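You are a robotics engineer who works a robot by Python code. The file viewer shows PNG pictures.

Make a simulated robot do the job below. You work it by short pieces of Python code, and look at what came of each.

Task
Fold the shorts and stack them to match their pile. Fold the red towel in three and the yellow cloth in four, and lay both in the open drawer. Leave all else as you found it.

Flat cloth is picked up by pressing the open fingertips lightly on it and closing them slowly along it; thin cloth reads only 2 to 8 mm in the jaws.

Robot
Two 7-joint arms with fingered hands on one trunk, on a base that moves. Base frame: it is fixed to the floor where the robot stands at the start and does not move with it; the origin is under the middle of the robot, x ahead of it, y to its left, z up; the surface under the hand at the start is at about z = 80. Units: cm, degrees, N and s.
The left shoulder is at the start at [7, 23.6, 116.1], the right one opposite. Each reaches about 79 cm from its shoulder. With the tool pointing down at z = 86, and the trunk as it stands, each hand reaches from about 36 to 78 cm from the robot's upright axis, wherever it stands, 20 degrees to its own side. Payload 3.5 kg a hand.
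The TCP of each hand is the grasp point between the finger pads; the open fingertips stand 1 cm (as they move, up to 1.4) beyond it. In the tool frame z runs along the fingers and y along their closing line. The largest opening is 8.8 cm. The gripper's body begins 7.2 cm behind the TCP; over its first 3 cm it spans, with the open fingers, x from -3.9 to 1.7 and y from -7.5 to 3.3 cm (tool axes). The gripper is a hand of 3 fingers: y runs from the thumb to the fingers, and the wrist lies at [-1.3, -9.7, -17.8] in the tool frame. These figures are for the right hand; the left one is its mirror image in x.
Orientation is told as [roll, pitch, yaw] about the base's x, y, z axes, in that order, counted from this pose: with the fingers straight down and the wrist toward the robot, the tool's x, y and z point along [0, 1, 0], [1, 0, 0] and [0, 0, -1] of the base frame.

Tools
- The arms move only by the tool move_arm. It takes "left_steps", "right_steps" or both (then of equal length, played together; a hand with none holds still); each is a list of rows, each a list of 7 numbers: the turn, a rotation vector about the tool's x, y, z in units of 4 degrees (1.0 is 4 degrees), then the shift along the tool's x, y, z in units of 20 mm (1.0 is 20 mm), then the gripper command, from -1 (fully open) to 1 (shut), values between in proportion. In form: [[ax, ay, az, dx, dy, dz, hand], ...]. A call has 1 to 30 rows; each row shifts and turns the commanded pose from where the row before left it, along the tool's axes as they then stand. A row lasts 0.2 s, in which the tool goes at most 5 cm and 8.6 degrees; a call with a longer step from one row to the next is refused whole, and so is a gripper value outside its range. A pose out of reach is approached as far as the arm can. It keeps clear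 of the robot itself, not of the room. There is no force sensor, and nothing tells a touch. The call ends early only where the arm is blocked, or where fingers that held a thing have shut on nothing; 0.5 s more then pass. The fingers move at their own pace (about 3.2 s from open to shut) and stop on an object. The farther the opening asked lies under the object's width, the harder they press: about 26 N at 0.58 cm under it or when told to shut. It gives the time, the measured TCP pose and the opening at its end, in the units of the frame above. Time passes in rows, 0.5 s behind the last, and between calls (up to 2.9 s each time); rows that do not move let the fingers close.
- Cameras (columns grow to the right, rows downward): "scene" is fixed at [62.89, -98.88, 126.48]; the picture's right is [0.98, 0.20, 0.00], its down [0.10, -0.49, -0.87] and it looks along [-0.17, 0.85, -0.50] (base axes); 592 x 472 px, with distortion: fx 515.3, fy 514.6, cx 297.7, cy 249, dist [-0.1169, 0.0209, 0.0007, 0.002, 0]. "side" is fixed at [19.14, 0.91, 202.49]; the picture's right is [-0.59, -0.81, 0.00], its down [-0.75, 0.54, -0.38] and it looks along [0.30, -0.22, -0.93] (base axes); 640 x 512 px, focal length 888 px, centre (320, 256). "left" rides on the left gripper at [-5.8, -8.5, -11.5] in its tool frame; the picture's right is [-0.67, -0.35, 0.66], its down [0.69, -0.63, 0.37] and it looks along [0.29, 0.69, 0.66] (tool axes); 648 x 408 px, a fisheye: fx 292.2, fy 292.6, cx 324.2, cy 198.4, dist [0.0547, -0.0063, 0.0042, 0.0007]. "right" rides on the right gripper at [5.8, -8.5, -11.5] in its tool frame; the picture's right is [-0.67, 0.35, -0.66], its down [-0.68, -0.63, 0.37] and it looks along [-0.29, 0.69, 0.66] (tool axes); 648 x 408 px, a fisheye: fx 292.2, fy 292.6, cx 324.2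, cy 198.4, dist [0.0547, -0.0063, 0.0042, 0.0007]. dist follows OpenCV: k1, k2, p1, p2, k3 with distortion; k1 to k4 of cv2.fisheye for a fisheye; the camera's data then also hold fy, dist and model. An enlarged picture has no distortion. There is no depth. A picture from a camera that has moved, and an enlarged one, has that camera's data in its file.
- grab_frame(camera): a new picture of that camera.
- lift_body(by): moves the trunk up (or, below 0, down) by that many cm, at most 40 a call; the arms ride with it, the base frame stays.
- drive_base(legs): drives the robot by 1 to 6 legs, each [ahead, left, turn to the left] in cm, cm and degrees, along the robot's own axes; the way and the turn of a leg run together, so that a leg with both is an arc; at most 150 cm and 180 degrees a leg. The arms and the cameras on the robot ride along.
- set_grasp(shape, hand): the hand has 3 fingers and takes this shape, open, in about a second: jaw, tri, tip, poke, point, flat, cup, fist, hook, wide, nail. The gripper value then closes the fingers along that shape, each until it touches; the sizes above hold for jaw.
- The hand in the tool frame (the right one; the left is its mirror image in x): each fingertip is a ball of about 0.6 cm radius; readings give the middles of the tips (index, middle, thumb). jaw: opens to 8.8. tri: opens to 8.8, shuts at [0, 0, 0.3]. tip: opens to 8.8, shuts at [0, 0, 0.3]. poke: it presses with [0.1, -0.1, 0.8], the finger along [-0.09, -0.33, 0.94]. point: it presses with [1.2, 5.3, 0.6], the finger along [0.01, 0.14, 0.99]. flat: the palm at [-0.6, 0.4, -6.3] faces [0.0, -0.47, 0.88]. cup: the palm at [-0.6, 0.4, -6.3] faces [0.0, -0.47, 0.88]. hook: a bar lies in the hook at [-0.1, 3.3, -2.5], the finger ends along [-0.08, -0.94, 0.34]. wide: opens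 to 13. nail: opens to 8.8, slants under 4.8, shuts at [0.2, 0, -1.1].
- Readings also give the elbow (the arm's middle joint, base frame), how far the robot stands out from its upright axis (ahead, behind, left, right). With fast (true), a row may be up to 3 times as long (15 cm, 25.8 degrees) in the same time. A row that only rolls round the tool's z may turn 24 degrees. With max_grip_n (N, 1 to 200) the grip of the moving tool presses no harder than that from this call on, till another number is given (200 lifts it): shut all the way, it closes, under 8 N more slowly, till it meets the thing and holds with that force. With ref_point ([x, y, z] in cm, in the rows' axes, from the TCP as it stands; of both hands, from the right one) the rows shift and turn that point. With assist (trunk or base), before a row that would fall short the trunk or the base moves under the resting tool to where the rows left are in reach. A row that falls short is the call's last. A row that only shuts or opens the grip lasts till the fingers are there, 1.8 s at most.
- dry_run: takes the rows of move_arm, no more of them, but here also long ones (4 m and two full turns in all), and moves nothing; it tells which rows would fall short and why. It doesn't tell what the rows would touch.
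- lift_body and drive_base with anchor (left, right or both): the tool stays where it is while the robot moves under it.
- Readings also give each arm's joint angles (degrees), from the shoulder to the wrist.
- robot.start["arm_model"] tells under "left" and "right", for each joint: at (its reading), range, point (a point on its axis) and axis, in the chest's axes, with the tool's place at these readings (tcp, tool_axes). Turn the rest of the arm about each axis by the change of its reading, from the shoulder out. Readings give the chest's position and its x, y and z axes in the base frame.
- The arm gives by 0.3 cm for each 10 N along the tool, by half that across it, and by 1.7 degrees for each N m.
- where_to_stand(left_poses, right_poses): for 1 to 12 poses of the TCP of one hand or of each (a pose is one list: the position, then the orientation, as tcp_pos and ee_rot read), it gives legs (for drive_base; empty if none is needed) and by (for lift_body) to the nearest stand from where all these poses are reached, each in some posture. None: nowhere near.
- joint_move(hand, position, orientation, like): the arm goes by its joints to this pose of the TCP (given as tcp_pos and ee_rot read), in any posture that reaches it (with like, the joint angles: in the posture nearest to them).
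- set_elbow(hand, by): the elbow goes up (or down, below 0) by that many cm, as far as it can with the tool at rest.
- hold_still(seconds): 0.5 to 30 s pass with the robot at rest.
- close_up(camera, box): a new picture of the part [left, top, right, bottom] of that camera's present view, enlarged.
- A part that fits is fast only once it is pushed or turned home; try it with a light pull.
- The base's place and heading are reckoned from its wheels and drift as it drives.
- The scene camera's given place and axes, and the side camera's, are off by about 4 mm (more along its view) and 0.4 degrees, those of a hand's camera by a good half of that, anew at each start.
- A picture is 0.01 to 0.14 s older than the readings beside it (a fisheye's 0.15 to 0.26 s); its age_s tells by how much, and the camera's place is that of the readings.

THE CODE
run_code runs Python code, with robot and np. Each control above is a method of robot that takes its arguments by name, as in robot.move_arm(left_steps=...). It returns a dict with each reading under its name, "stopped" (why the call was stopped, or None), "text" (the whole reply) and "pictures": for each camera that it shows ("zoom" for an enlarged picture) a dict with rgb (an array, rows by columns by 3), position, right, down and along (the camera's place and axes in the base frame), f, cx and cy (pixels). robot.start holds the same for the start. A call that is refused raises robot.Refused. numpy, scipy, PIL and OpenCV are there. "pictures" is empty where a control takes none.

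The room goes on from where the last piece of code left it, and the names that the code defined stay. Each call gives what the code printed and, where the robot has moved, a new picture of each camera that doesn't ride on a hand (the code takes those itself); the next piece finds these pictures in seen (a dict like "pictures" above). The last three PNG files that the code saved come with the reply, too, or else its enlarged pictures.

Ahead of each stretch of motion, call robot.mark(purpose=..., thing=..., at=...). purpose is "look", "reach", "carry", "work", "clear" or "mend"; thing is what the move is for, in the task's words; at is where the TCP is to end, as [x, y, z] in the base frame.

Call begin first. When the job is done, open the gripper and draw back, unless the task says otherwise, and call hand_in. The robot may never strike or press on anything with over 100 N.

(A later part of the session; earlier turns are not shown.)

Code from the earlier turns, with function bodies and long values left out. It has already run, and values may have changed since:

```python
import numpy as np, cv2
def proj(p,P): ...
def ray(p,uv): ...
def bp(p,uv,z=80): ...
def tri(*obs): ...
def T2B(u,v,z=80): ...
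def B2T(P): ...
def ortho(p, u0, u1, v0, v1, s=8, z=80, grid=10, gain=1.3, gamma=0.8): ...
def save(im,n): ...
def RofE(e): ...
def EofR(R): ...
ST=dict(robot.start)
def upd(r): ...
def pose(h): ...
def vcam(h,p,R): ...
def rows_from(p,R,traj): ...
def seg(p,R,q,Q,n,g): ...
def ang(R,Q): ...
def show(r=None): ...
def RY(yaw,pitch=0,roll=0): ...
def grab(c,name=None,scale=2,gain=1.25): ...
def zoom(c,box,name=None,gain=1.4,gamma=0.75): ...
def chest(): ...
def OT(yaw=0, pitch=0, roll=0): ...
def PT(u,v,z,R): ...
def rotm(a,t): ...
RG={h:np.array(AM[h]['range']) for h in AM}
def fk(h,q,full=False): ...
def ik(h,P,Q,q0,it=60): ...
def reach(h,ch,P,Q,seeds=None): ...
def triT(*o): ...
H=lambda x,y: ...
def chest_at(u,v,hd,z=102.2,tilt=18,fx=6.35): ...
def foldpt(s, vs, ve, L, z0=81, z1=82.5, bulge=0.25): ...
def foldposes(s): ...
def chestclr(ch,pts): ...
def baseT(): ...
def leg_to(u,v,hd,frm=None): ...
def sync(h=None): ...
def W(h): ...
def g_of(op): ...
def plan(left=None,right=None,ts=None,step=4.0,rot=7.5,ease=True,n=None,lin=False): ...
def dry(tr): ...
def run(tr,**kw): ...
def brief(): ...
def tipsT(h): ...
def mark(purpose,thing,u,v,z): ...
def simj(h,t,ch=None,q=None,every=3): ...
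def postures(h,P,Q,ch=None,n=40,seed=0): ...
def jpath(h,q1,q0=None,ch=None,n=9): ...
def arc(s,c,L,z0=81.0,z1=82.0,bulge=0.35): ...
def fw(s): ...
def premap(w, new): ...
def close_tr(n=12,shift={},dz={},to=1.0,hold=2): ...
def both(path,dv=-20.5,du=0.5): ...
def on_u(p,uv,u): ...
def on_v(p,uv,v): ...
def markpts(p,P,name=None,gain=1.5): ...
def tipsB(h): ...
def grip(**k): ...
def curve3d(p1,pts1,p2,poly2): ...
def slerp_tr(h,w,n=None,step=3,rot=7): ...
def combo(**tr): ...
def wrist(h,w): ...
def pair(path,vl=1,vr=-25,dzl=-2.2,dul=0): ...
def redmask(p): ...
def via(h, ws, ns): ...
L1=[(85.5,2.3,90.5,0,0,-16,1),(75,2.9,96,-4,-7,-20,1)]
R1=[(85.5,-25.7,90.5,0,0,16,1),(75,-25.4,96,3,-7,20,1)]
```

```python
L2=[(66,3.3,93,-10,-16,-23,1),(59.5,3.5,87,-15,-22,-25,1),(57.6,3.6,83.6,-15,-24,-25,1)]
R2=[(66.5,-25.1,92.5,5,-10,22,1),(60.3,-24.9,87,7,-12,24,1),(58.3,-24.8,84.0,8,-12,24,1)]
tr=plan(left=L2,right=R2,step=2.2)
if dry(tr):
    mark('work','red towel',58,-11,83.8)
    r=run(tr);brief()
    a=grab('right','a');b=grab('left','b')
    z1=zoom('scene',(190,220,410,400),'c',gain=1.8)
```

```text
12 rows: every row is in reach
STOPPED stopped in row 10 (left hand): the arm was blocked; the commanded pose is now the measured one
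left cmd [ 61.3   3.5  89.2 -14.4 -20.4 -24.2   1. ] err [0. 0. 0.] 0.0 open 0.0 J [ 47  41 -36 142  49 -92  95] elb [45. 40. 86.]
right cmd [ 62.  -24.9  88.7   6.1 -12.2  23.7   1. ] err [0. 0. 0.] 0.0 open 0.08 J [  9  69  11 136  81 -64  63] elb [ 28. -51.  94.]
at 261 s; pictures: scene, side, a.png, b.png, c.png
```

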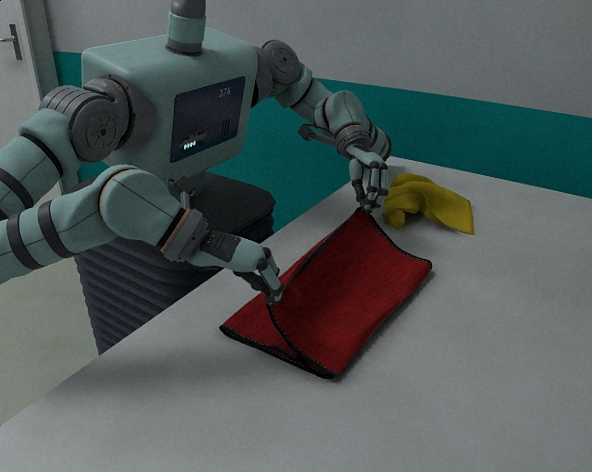

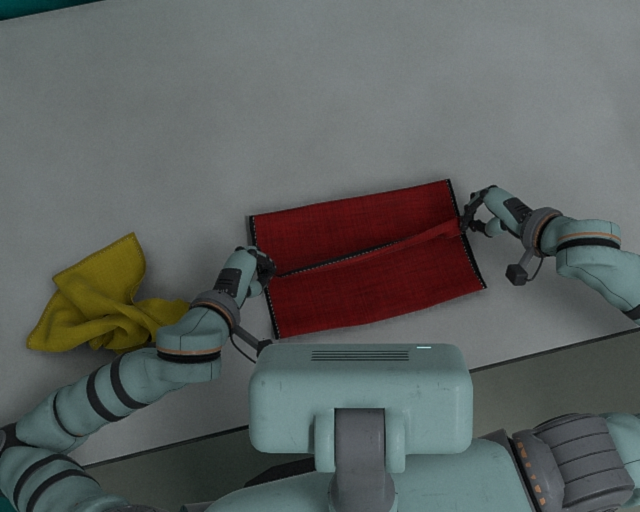

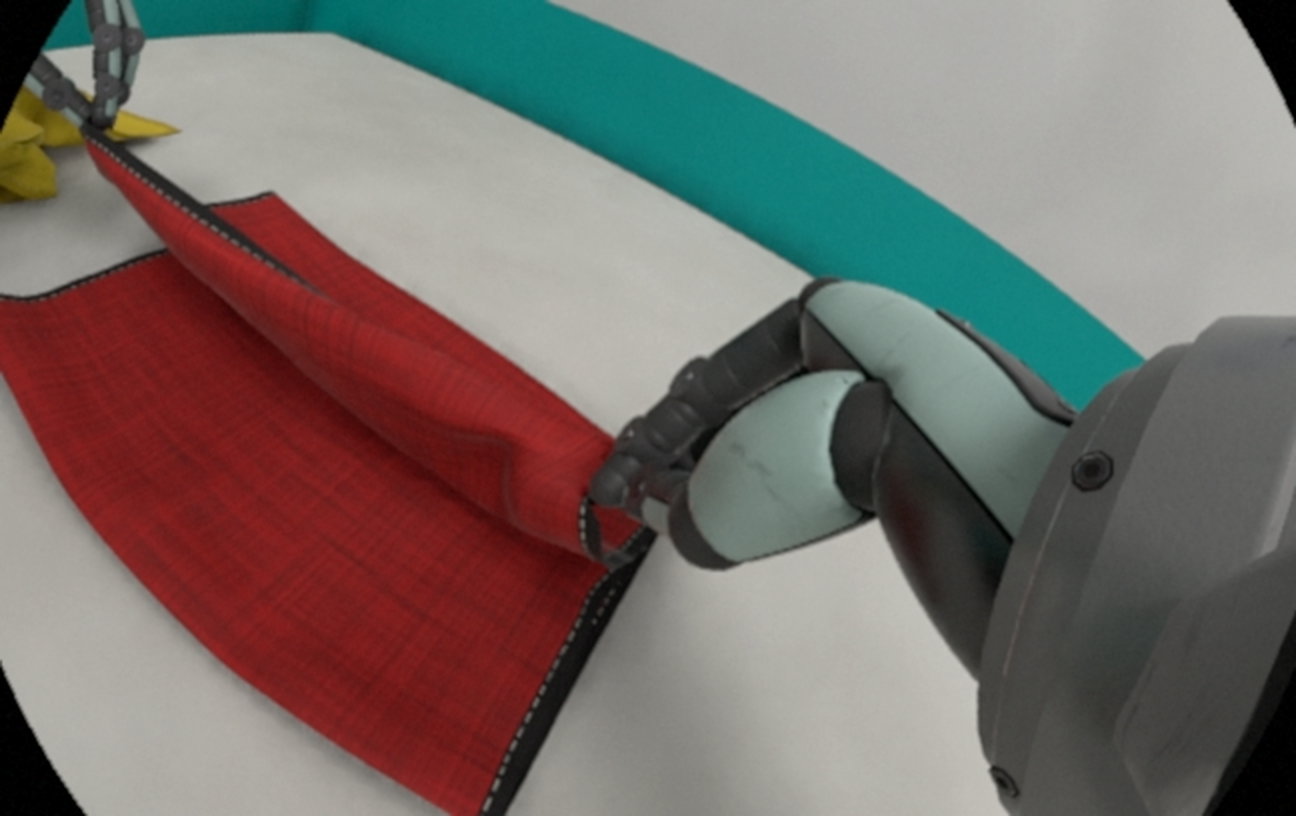

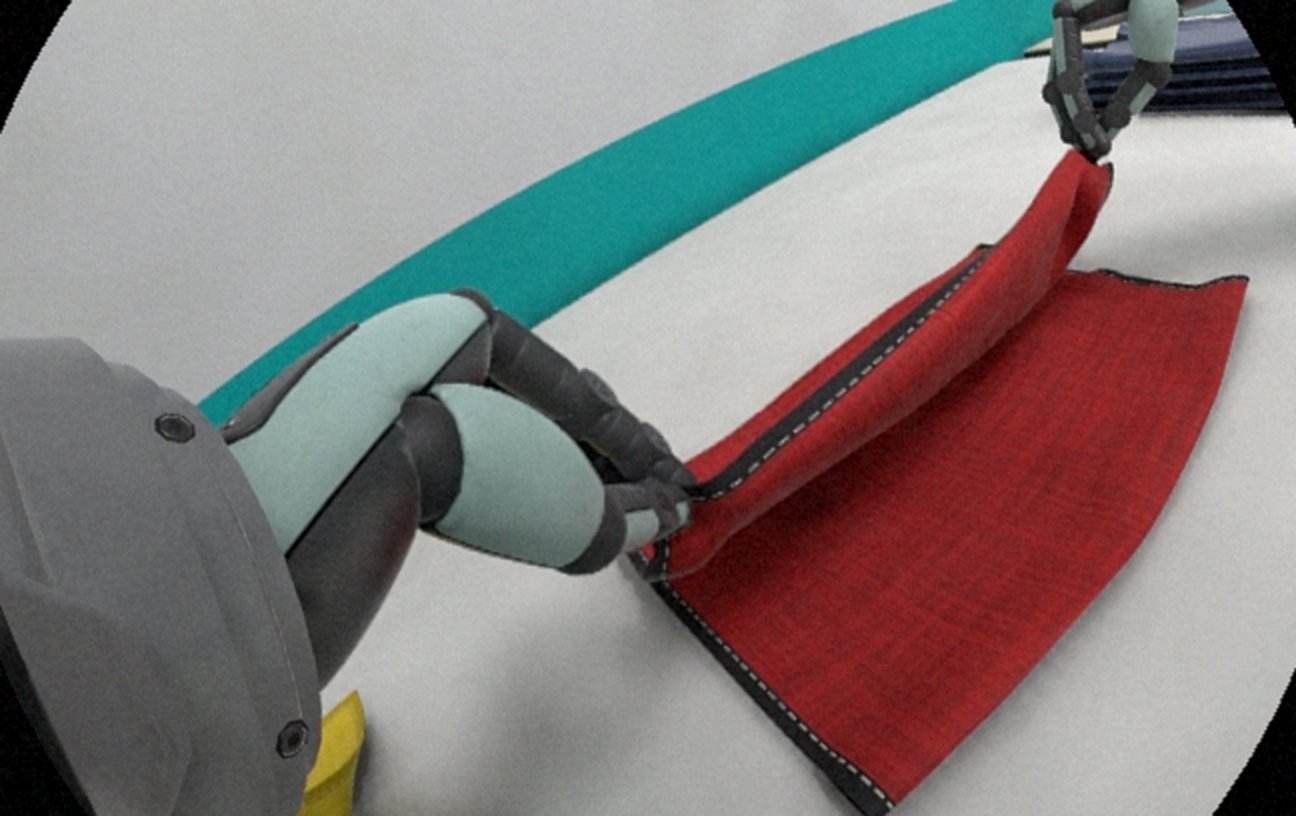

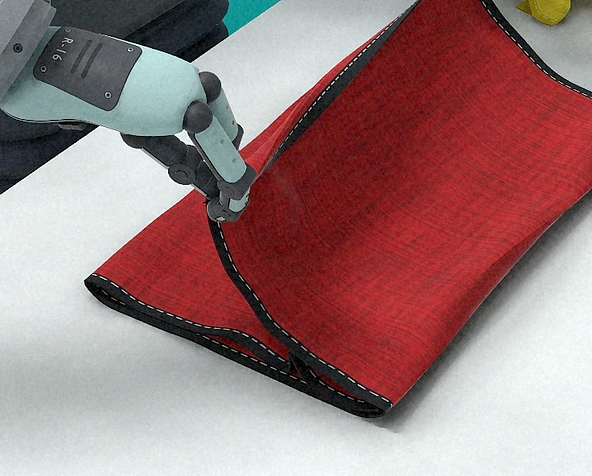

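```python
mark('mend','red towel',61.3,3.5,89.2)
r=upd(robot.set_elbow(hand='left',by=14));print(r['text'][:600]);brief()
```

```text
time_s: 262.1
left_tcp_pos: [58.21, -19.49, 89.17]
left_ee_rot: [-24.3, -20.4, -36.1]
left_opening: 0.0
left_shape: jaw
left_fingertips: [[-0.7, 0.47, 0.38], [0.83, 0.25, 0.21], [0.0, 0.15, 0.02]]
left_joint angles: [74.0, 60.9, -66.1, 142.9, 40.2, -77.1, 121.5]
left_elbow: [62.6, 22.5, 100.6]
right_tcp_pos: [48.28, -46.15, 88.73]
right_ee_rot: [23.7, -12.2, -15.7]
right_opening: 0.08
right_shape: jaw
right_fingertips: [[0.51, 0.01, 0.08], [-1.13, 0.72, 0.32], [-0.2, 0.42, -0.21]]
right_joint angles: [8.6, 69.1, 10.4, 136.0, 81.2, -64.4, 62.5]
right_elbow: [6.9, -57.9, 94.3]
trunk travel left 
left cmd [ 61.3   3.5  89.2 -14.4 -20.4 -24.2   1. ] err [0.   0.02 0.  ] 0.1 open 0.0 J [ 74  61 -66 143  40 -77 122] elb [ 50.  44. 101.]
right cmd [ 62.  -24.9  88.7   6.1 -12.2  23.7   1. ] err [0.01 0.01 0.01] 0.0 open 0.08 J [  9  69  10 136  81 -64  62] elb [ 28. -51.  94.]
at 262 s; pictures: scene, side
```

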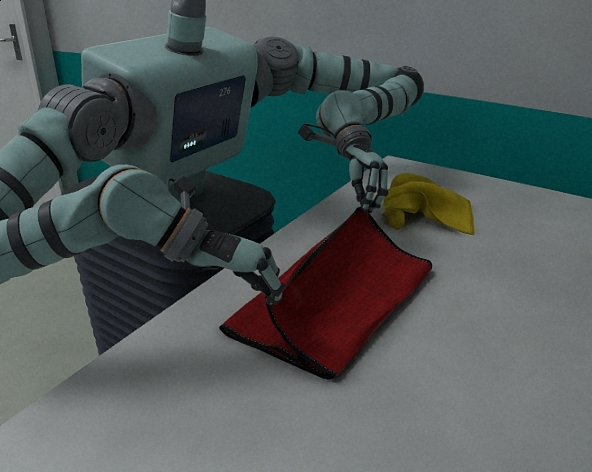

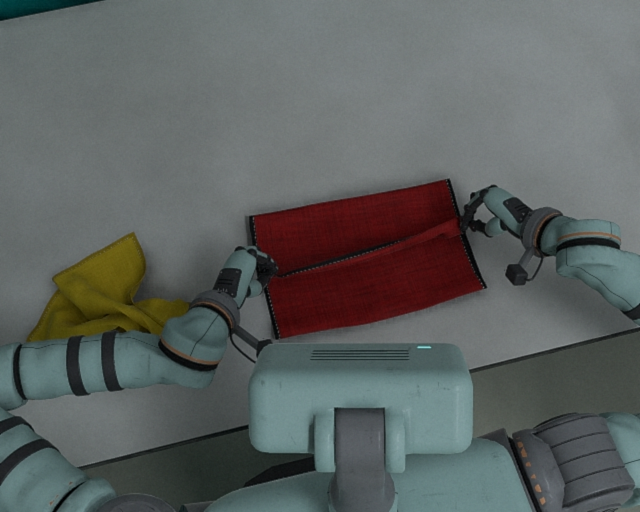

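```python
L2=[(58.6,3.5,86.2,-15,-22,-25,1),(57.3,3.6,83.6,-15,-24,-25,1)]
R2=[(59.3,-24.9,86.2,7,-12,24,1),(58.0,-24.8,84.0,8,-12,24,1)]
tr=plan(left=L2,right=R2,step=1.8)
simj('left',tr['left'],every=2)
if dry(tr):
    mark('work','red towel',57.6,-11,83.8)
    r=run(tr);brief()
    a=grab('right','a');b=grab('left','b')
    z1=zoom('scene',(190,220,410,400),'c',gain=1.8)
```

```text
0 [61.  3. 89.] [ 49.  45. -41. 142.  46. -88.  98.] 0.0 [45. 41. 88.]
2 [58.  4. 86.] [  11.  -21.  -13.  142.   40. -103.   28.] 0.2 [26. 13. 77.]
4 [57.  4. 84.] [  2. -21. -15. 142.  38. -93.  18.] 0.1 [22. 14. 77.]
5 rows: every row is in reach
STOPPED stopped in row 4 (left hand): the arm was blocked; the commanded pose is now the measured one
left cmd [ 59.8   3.4  88.2 -16.  -22.8 -23.5   1. ] err [0. 0. 0.] 0.0 open 0.0 J [ 47  45 -42 144  42 -86  97] elb [44. 42. 88.]
right cmd [ 60.1 -24.9  87.3   6.5 -12.4  24.    1. ] err [0. 0. 0.] 0.0 open 0.08 J [  3  66  12 138  79 -63  60] elb [ 26. -51.  93.]
at 265 s; pictures: scene, side, a.png, b.png, c.png
```

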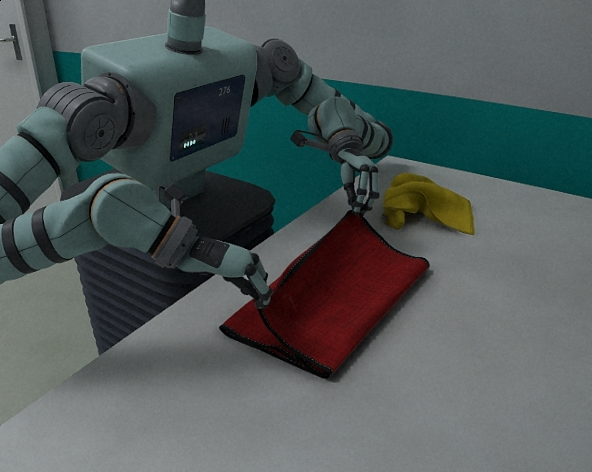

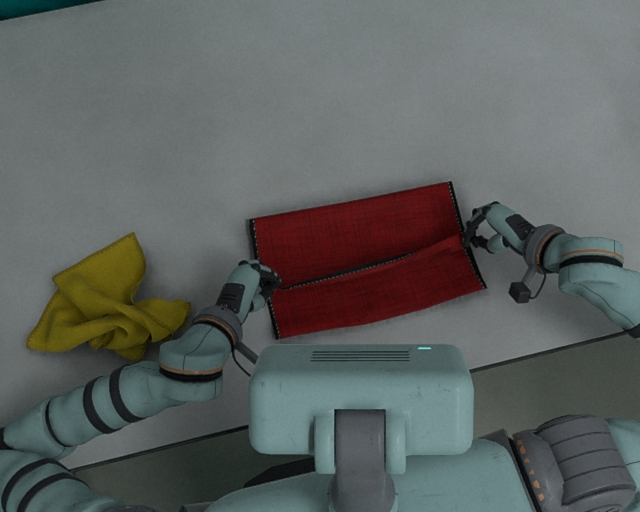

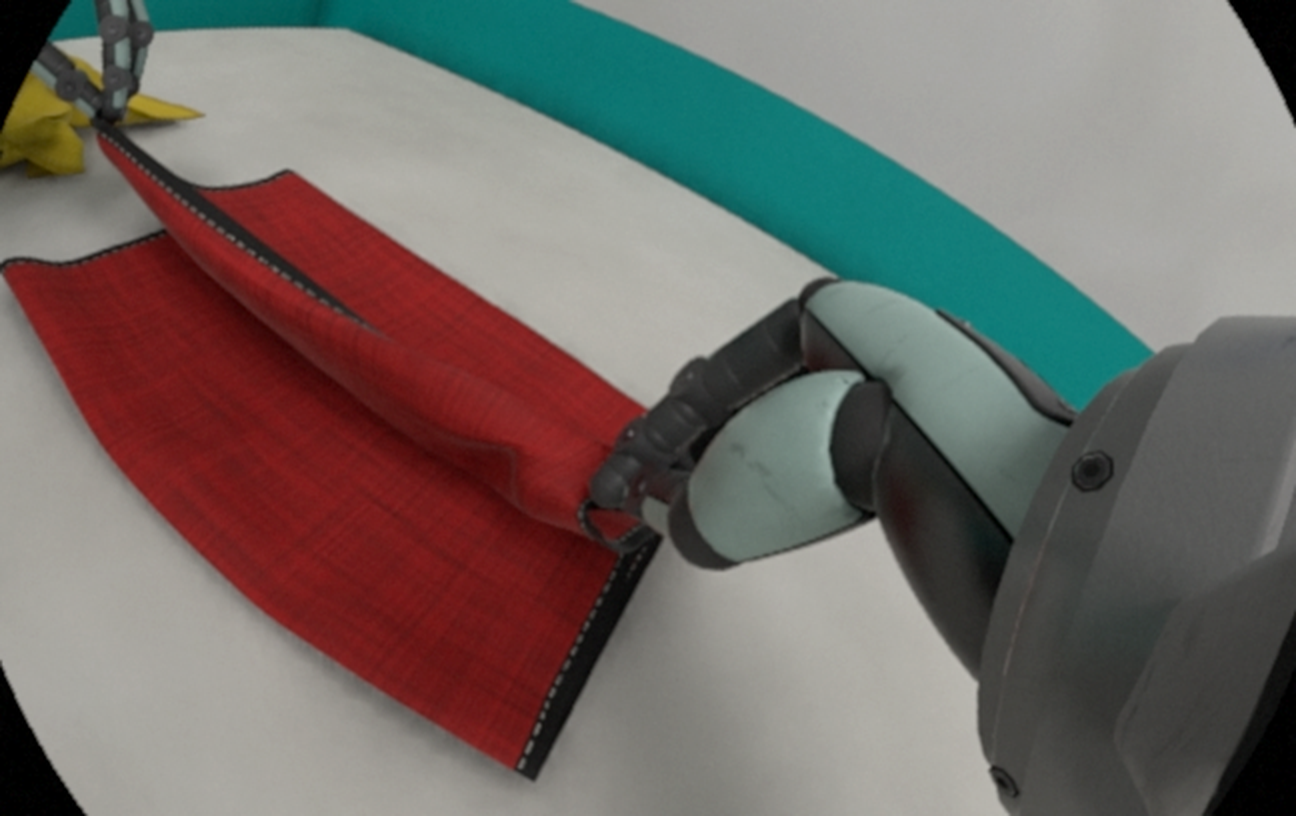

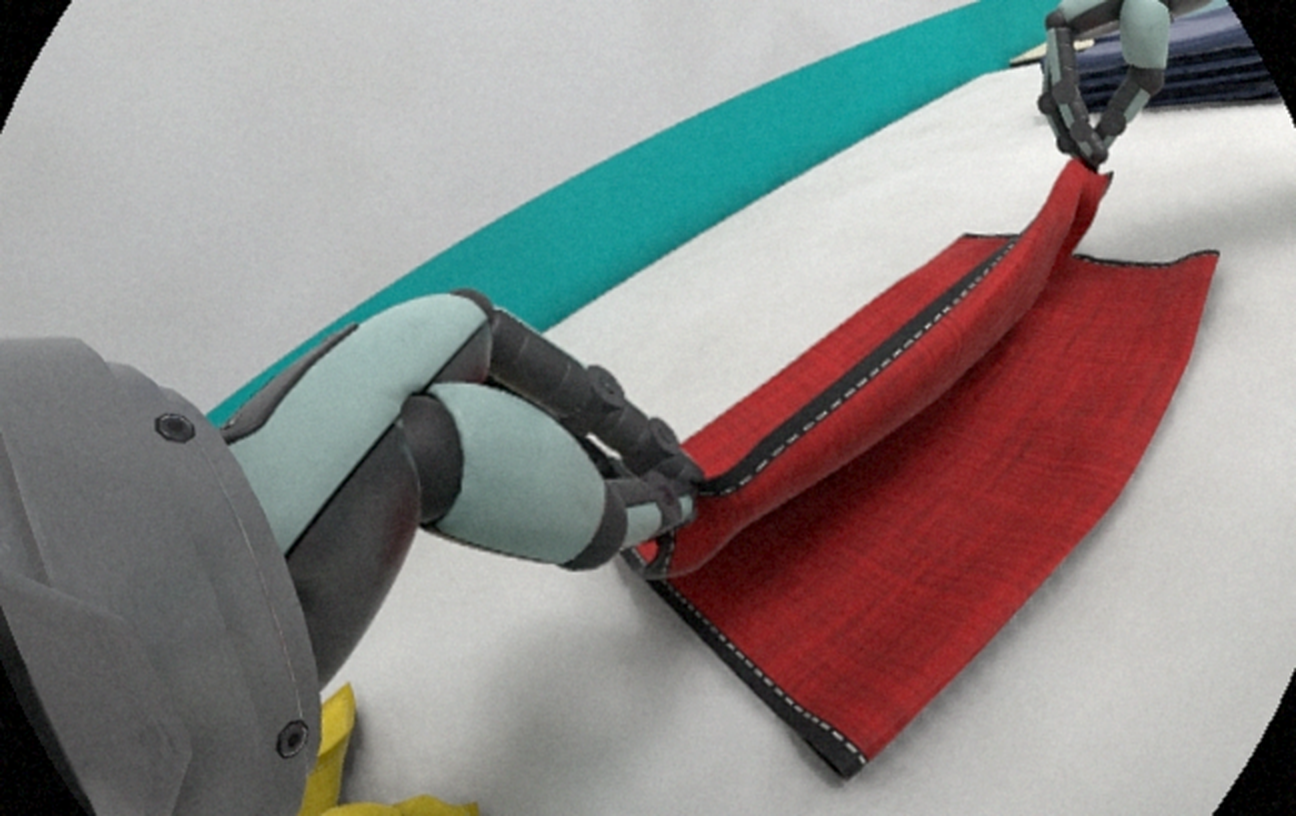

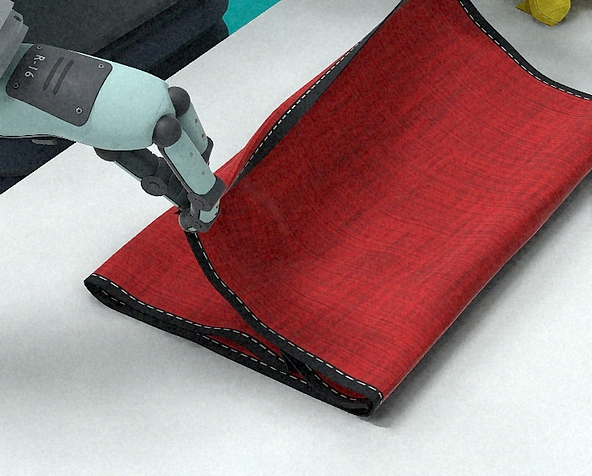

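```python
def shoulder(h,ch=None):
    ch=ch or chest();p,R,pts,ax=fk(h,np.array(ST[h+'_joint angles']),True);return B2T(pts[1]@ch[1].T+ch[0])
print(shoulder('left'),shoulder('right'),RG['left'])
mark('mend','red towel',59.8,3.4,88.2)
r=upd(robot.lift_body(by=10,anchor='both'));print(r['stopped']);brief()
print(shoulder('left'),shoulder('right'))
def guard(tr,zmin=93,j4max=139,verbose=True):
    ch=chest();ok=True
    for h,t in tr.items():
        q=np.array(ST[h+'_joint angles']);lo=1e9;j4=0;em=0;wl=1e9
        for i,(P,Q,g) in enumerate(t):
            q,e,pts=ik(h,ch[1].T@(P-ch[0]),ch[1].T@Q,q);el=B2T(pts[3]@ch[1].T+ch[0]);w=B2T(pts[5]@ch[1].T+ch[0])
            if el[0]>35: lo=min(lo,el[2])
            if w[0]>35: wl=min(wl,w[2])
            j4=max(j4,q[3]);em=max(em,e)
        good=lo>=zmin and j4<=j4max and em<1 and wl>=88.5
        if verbose or not good: print(h,'elbow low %.0f wrist low %.0f j4 %.0f err %.1f'%(min(lo,999),min(wl,999),j4,em),'end',q.round(),el.round(),'OK' if good else 'BAD')
        ok&=good
    return ok
```

```text
[ 26.51  24.9  105.51] [ 24.81 -22.99 105.29] [[ -66.  170.]
 [ -23.  147.]
 [-147.  147.]
 [   2.  144.]
 [-164.  164.]
 [-164.  164.]
 [-172.  172.]]
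None
left cmd [ 59.8   3.4  88.2 -16.  -22.8 -23.5   1. ] err [ 0.09 -0.03 -0.1 ] 0.1 open 0.0 J [ 33  43 -52 126  20 -58  88] elb [37. 42. 96.]
right cmd [ 60.1 -24.9  87.3   6.5 -12.4  24.    1. ] err [ 0.1  -0.01 -0.13] 0.1 open 0.08 J [  2  52  -6 122  67 -54  42] elb [ 22. -47.  97.]
[ 22.22  25.05 116.43] [ 20.91 -22.93 116.3 ]
at 267 s; pictures: scene, side
```

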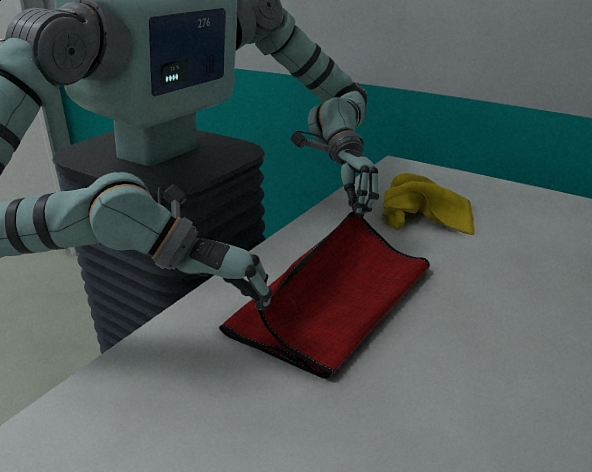

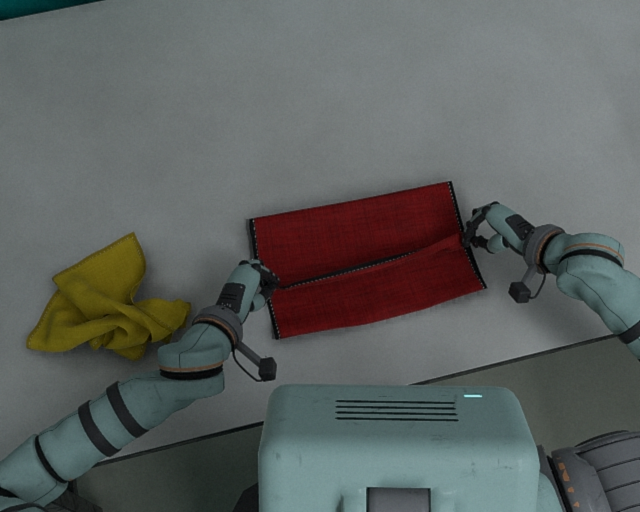

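```python
L2=[(57.8,3.6,85.6,-15,-23,-24,1),(56.9,3.7,83.4,-15,-24,-24,1)]
R2=[(58.5,-24.8,85.6,7,-12,24,1),(57.6,-24.7,83.8,8,-12,24,1)]
tr=plan(left=L2,right=R2,step=1.6)
if guard(tr,zmin=92) and dry(tr):
    mark('work','red towel',57.2,-11,83.6)
    r=run(tr);brief()
    a=grab('right','a');b=grab('left','b')
    z1=zoom('scene',(190,220,410,400),'c',gain=1.8)
```

```text
left elbow low 95 wrist low 94 j4 125 err 0.0 end [ 24.  40. -55. 123.   5. -51.  88.] [32. 42. 93.] OK
right elbow low 999 wrist low 97 j4 122 err 0.0 end [ -3.  50.  -8. 121.  65. -48.  35.] [ 20. -46.  97.] OK
5 rows: every row is in reach
left cmd [ 56.9   3.7  83.4 -15.  -24.  -24.    1. ] err [ 0.04 -0.02  0.  ] 0.2 open 0.0 J [ 23  40 -55 123   4 -51  88] elb [32. 42. 94.]
right cmd [ 57.6 -24.7  83.8   8.  -12.   24.    1. ] err [ 0.06 -0.01 -0.11] 0.3 open 0.08 J [ -3  50  -8 121  64 -48  36] elb [ 20. -46.  97.]
at 268 s; pictures: scene, side, a.png, b.png, c.png
```

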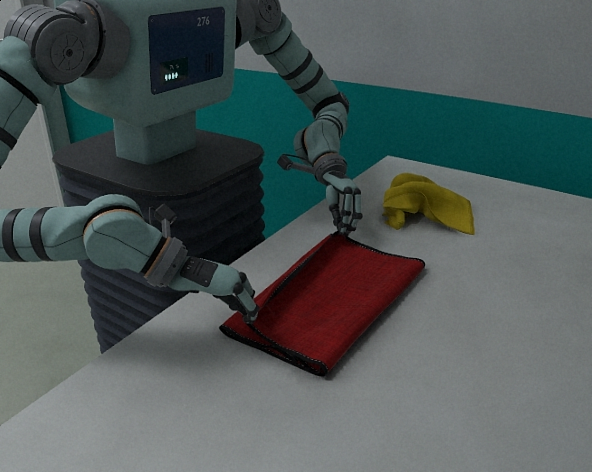

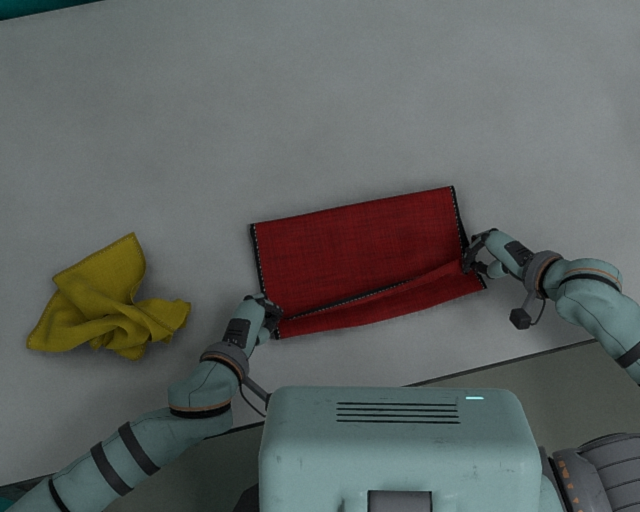

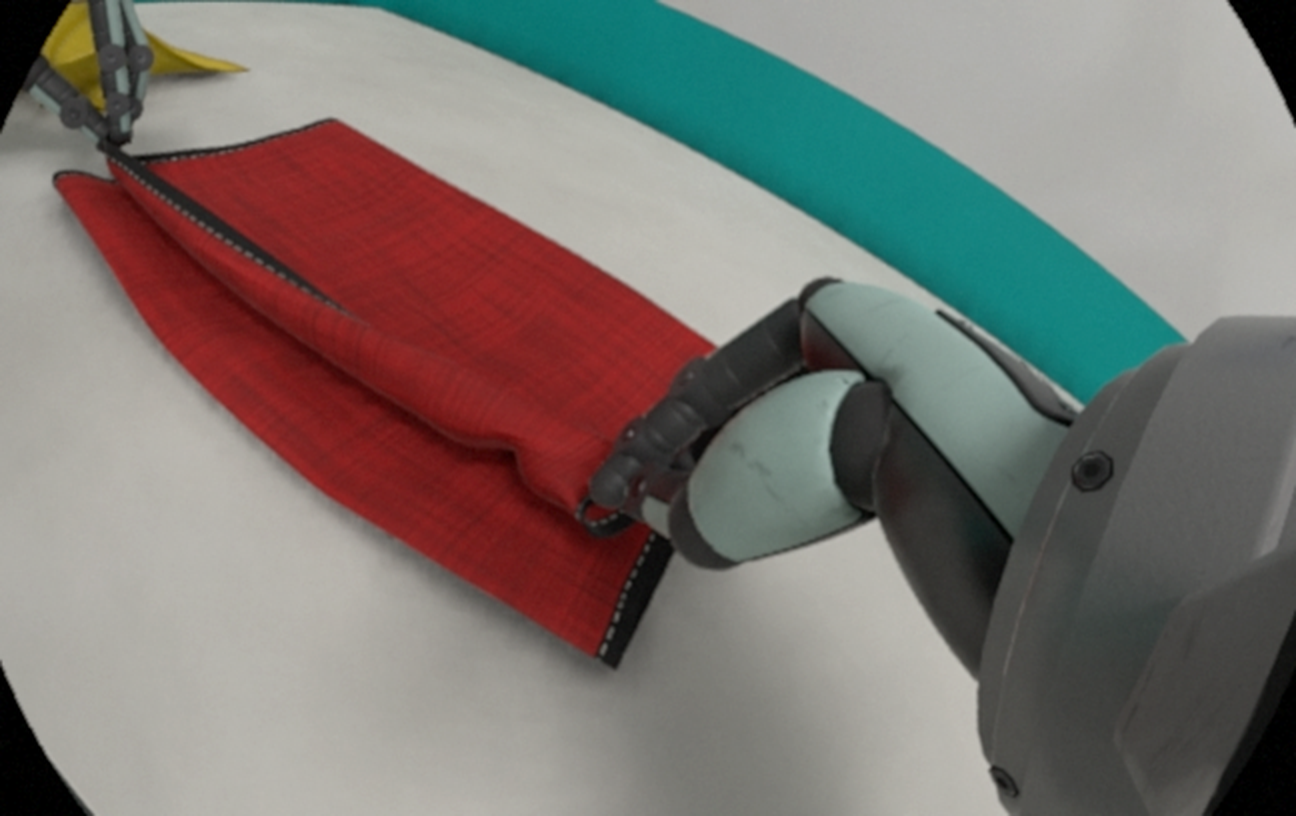

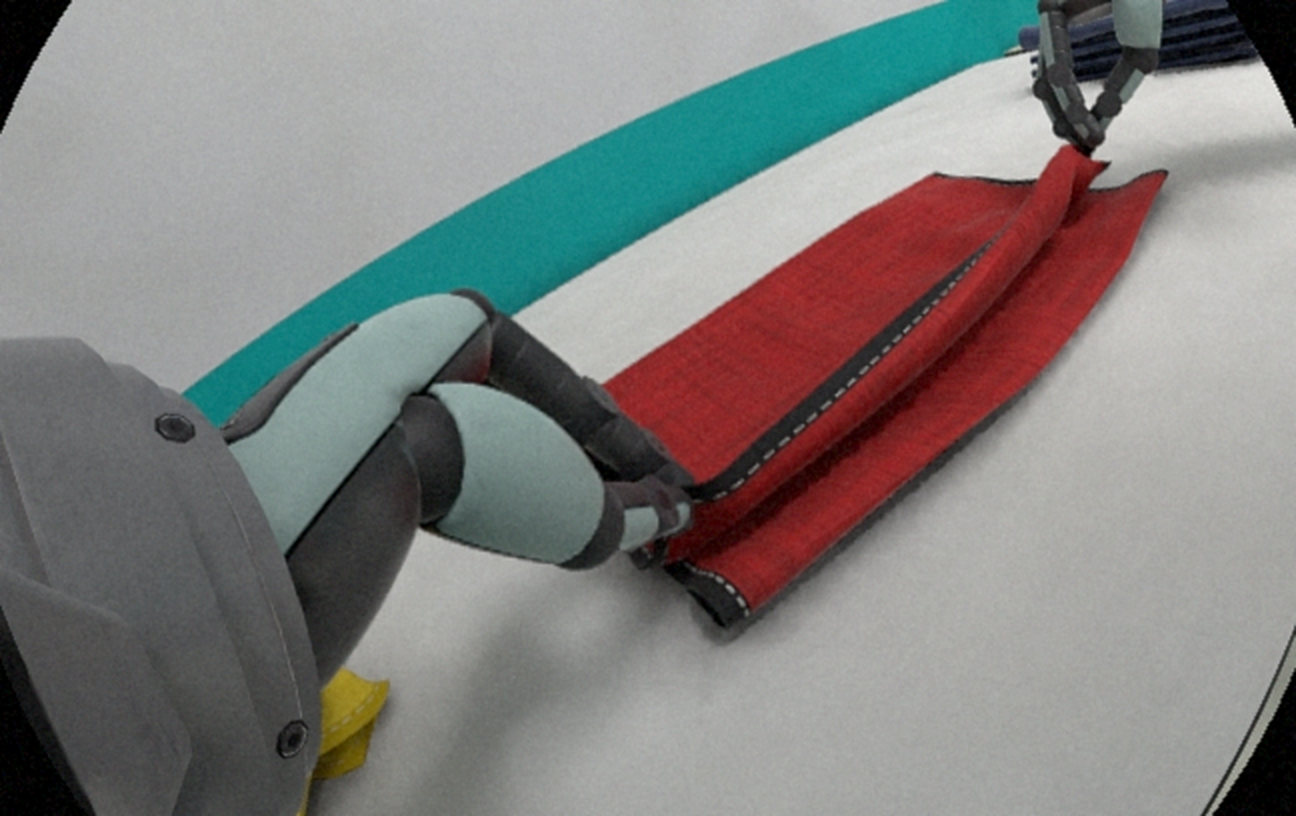

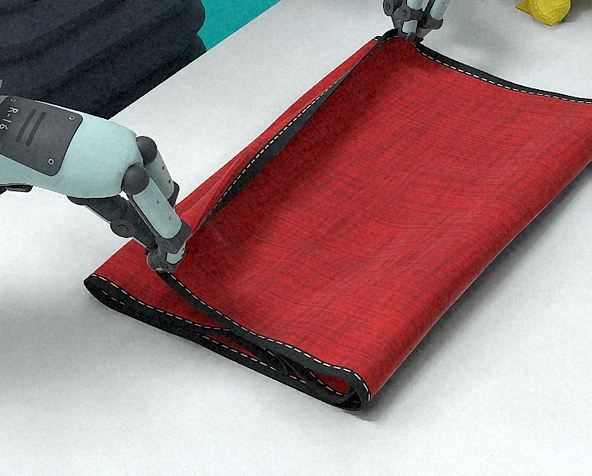

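```python
tr=plan(left=[(56.6,3.8,83.4,-12,-30,-22,1)],right=[(56.6,-25.3,84.2,4,-44,18,1)],step=1.5,rot=6)
print(wrist('right',(56.6,-25.3,84.2,4,-44,18,1)))
if guard(tr,zmin=90) and dry(tr):
    mark('work','red towel',56.6,-25.3,84.2)
    r=run(tr);brief()
    a=grab('right','a');b=grab('left','b')
    z1=zoom('scene',(190,220,410,400),'c',gain=1.8)
```

```text
[ 38.7 -33.3  89.4]
left elbow low 999 wrist low 92 j4 123 err 0.0 end [ 17.  36. -53. 122.  -9. -51.  90.] [29. 40. 92.] OK
right elbow low 999 wrist low 89 j4 122 err 0.0 end [-18.  37.  -8. 119.  41.  -4.   4.] [ 11. -41.  94.] OK
7 rows: every row is in reach
left cmd [ 56.6   3.8  83.4 -12.  -30.  -22.    1. ] err [ 0.05  0.01 -0.01] 0.2 open 0.0 J [ 17  36 -53 123  -9 -51  90] elb [29. 40. 92.]
right cmd [ 56.6 -25.3  84.2   4.  -44.   18.    1. ] err [-0.04  0.01  0.  ] 0.4 open 0.08 J [-18  37  -8 120  39  -4   6] elb [ 11. -40.  94.]
at 270 s; pictures: scene, side, a.png, b.png, c.png
```

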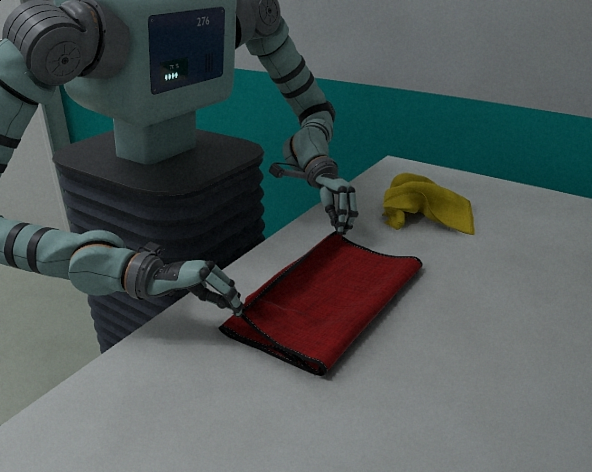

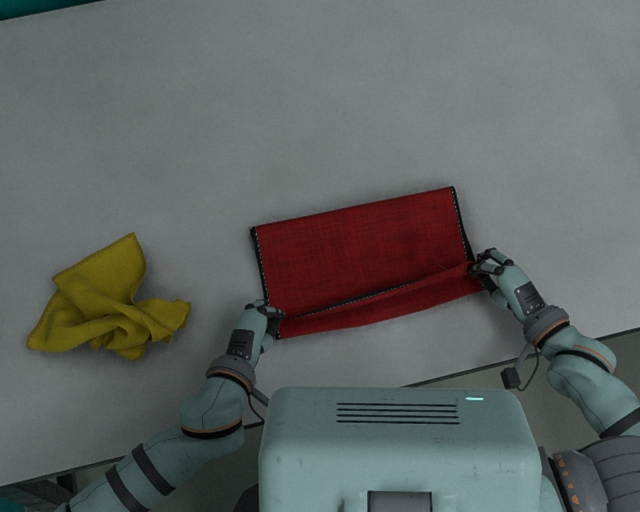

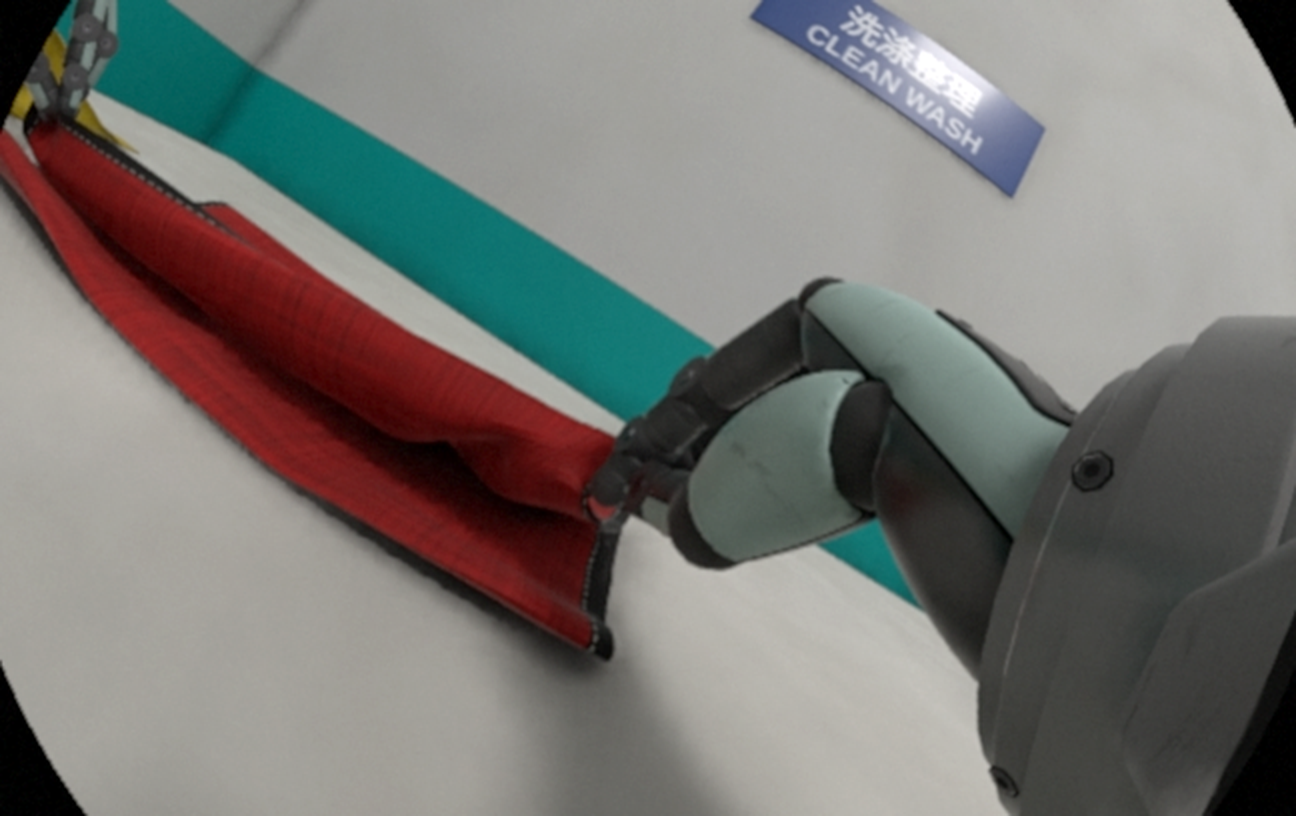

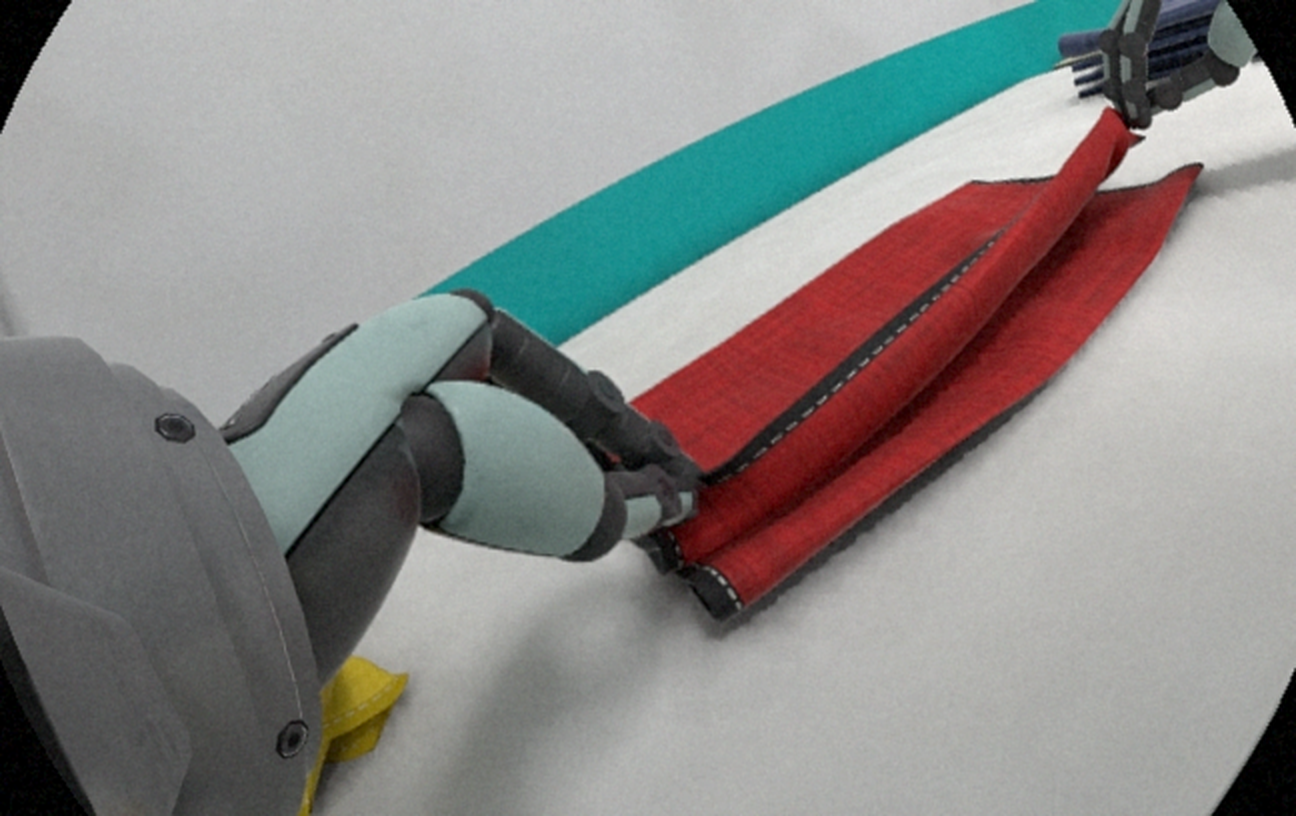

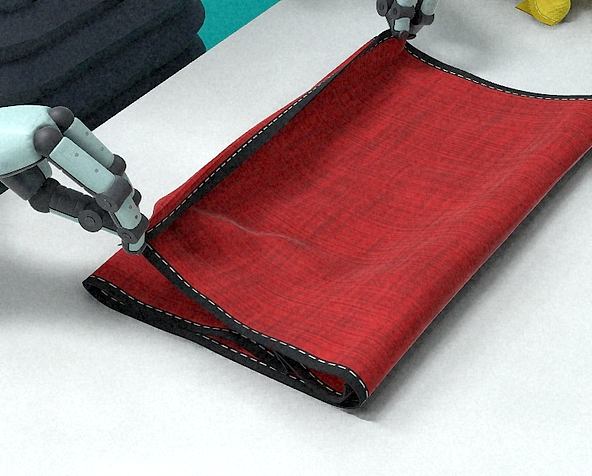

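```python
g=g_of(3.2)
mark('clear','red towel',53,9,93)
tr=plan(left=[(56.2,4.0,83.6,-12,-28,-22,g)],right=[(56.2,-25.6,84.4,4,-42,18,g)],n=5,ease=False)
r=run(tr)
tr=plan(left=[(54.8,6.3,86,-12,-22,-18,g),(55,9,94,-10,-8,-8,g)],right=[(55,-28,86.5,4,-34,16,g),(55,-30,94,4,-12,8,g)],step=3)
if guard(tr,zmin=90) and dry(tr):
    r=run(tr);brief()
    s=grab('side');c=grab('scene')
    save(np.hstack([ortho(s,45,85,-35,15,s=12,z=81.5),ortho(c,45,85,-35,15,s=12,z=81.5)]),'b')
    z1=zoom('scene',(190,220,440,400),'c',gain=1.8)
```

```text
left elbow low 94 wrist low 95 j4 141 err 0.0 end [  33.   33.  -38.  141.   58. -121.   99.] [38. 38. 94.] BAD
right elbow low 999 wrist low 92 j4 139 err 0.0 end [ -7.  56.  10. 139.  66. -77.  55.] [ 19. -48. 100.] BAD
at 272 s; pictures: scene, side
```

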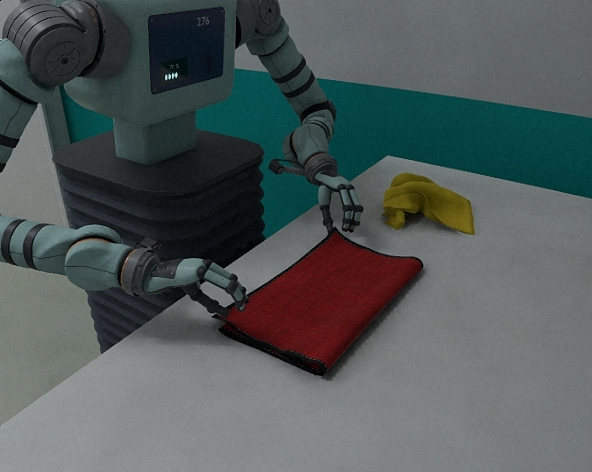

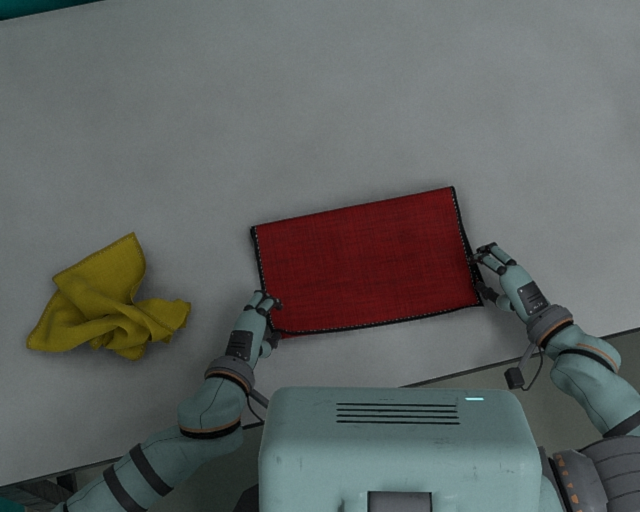

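```python
brief();print(tipsT('left'),tipsT('right'))
s=grab('side');c=grab('scene')
save(np.hstack([ortho(s,45,85,-35,15,s=12,z=81.5),ortho(c,45,85,-35,15,s=12,z=81.5)]),'b')
z1=zoom('scene',(190,200,440,400),'c',gain=1.8)
a=grab('right');b=grab('left')
save(np.clip(np.vstack([a['rgb'],b['rgb']])*1.3,0,255).astype(np.uint8),'a')
```

```text
left cmd [ 56.2   4.   83.6 -12.  -28.  -22.    0.3] err [ 0.   -0.02 -0.04] 0.4 open 2.81 J [ 17  37 -53 124  -6 -53  89] elb [29. 41. 92.]
right cmd [ 56.2 -25.6  84.4   4.  -42.   18.    0.3] err [-0.03 -0.01 -0.04] 0.6 open 2.92 J [-19  37  -6 122  40  -8   8] elb [ 11. -41.  94.]
[[57.91  2.98 84.52]
 [58.51  4.21 84.15]
 [54.41  4.28 82.27]] [[ 57.86 -24.9   85.84]
 [ 58.23 -26.26  85.49]
 [ 54.67 -25.65  82.67]]
at 272 s; pictures: b.png, c.png, a.png
```

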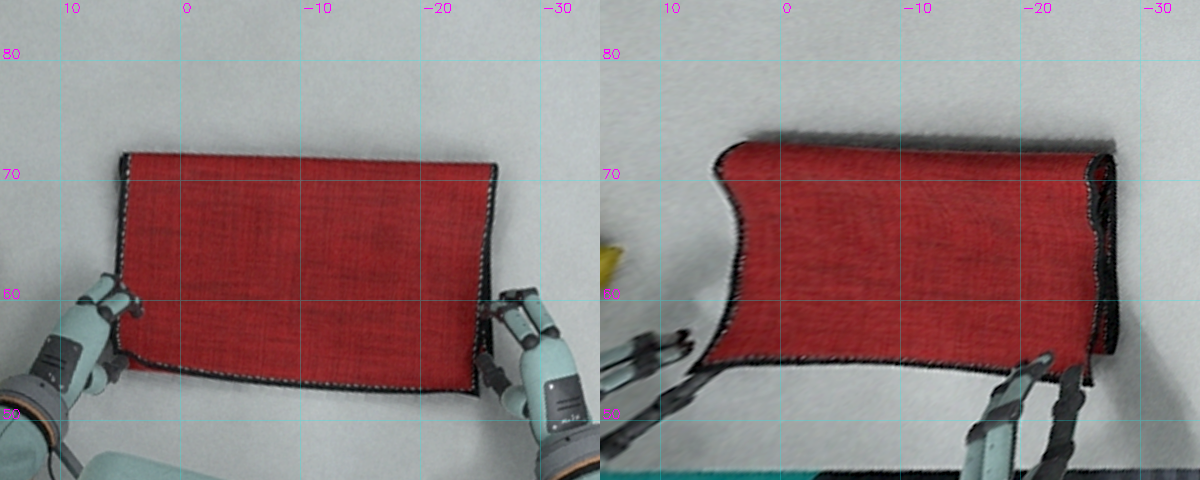

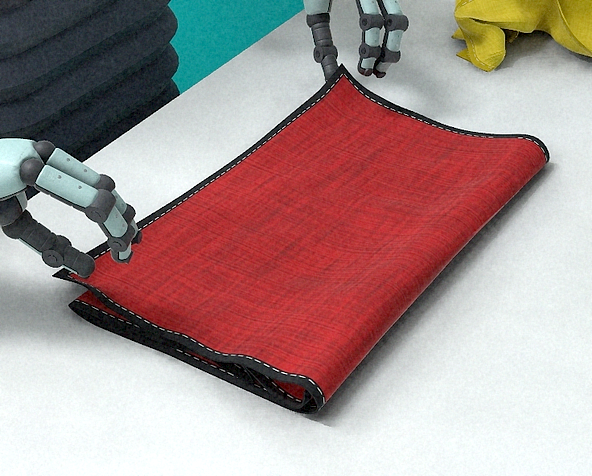

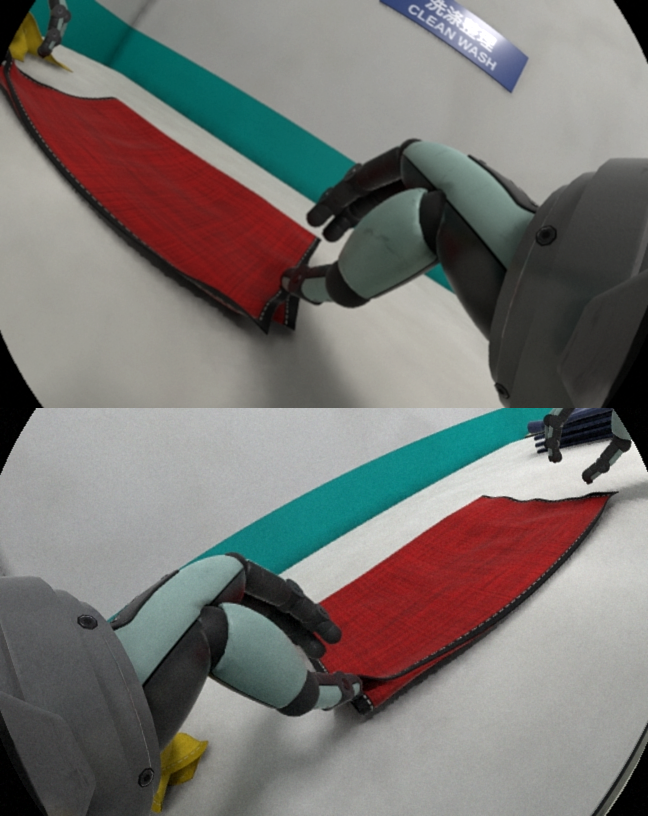

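```python
zs=zoom('side',(15,220,205,372),'a',gain=1.7)
ze2=zoom('scene',(372,160,482,248),'b',gain=1.7)
zo=ortho(zs,48,82,10,46,s=24,z=82,grid=5,gain=1.7);save(zo,'c')
```

```text
at 272 s; pictures: a.png, b.png, c.png
```

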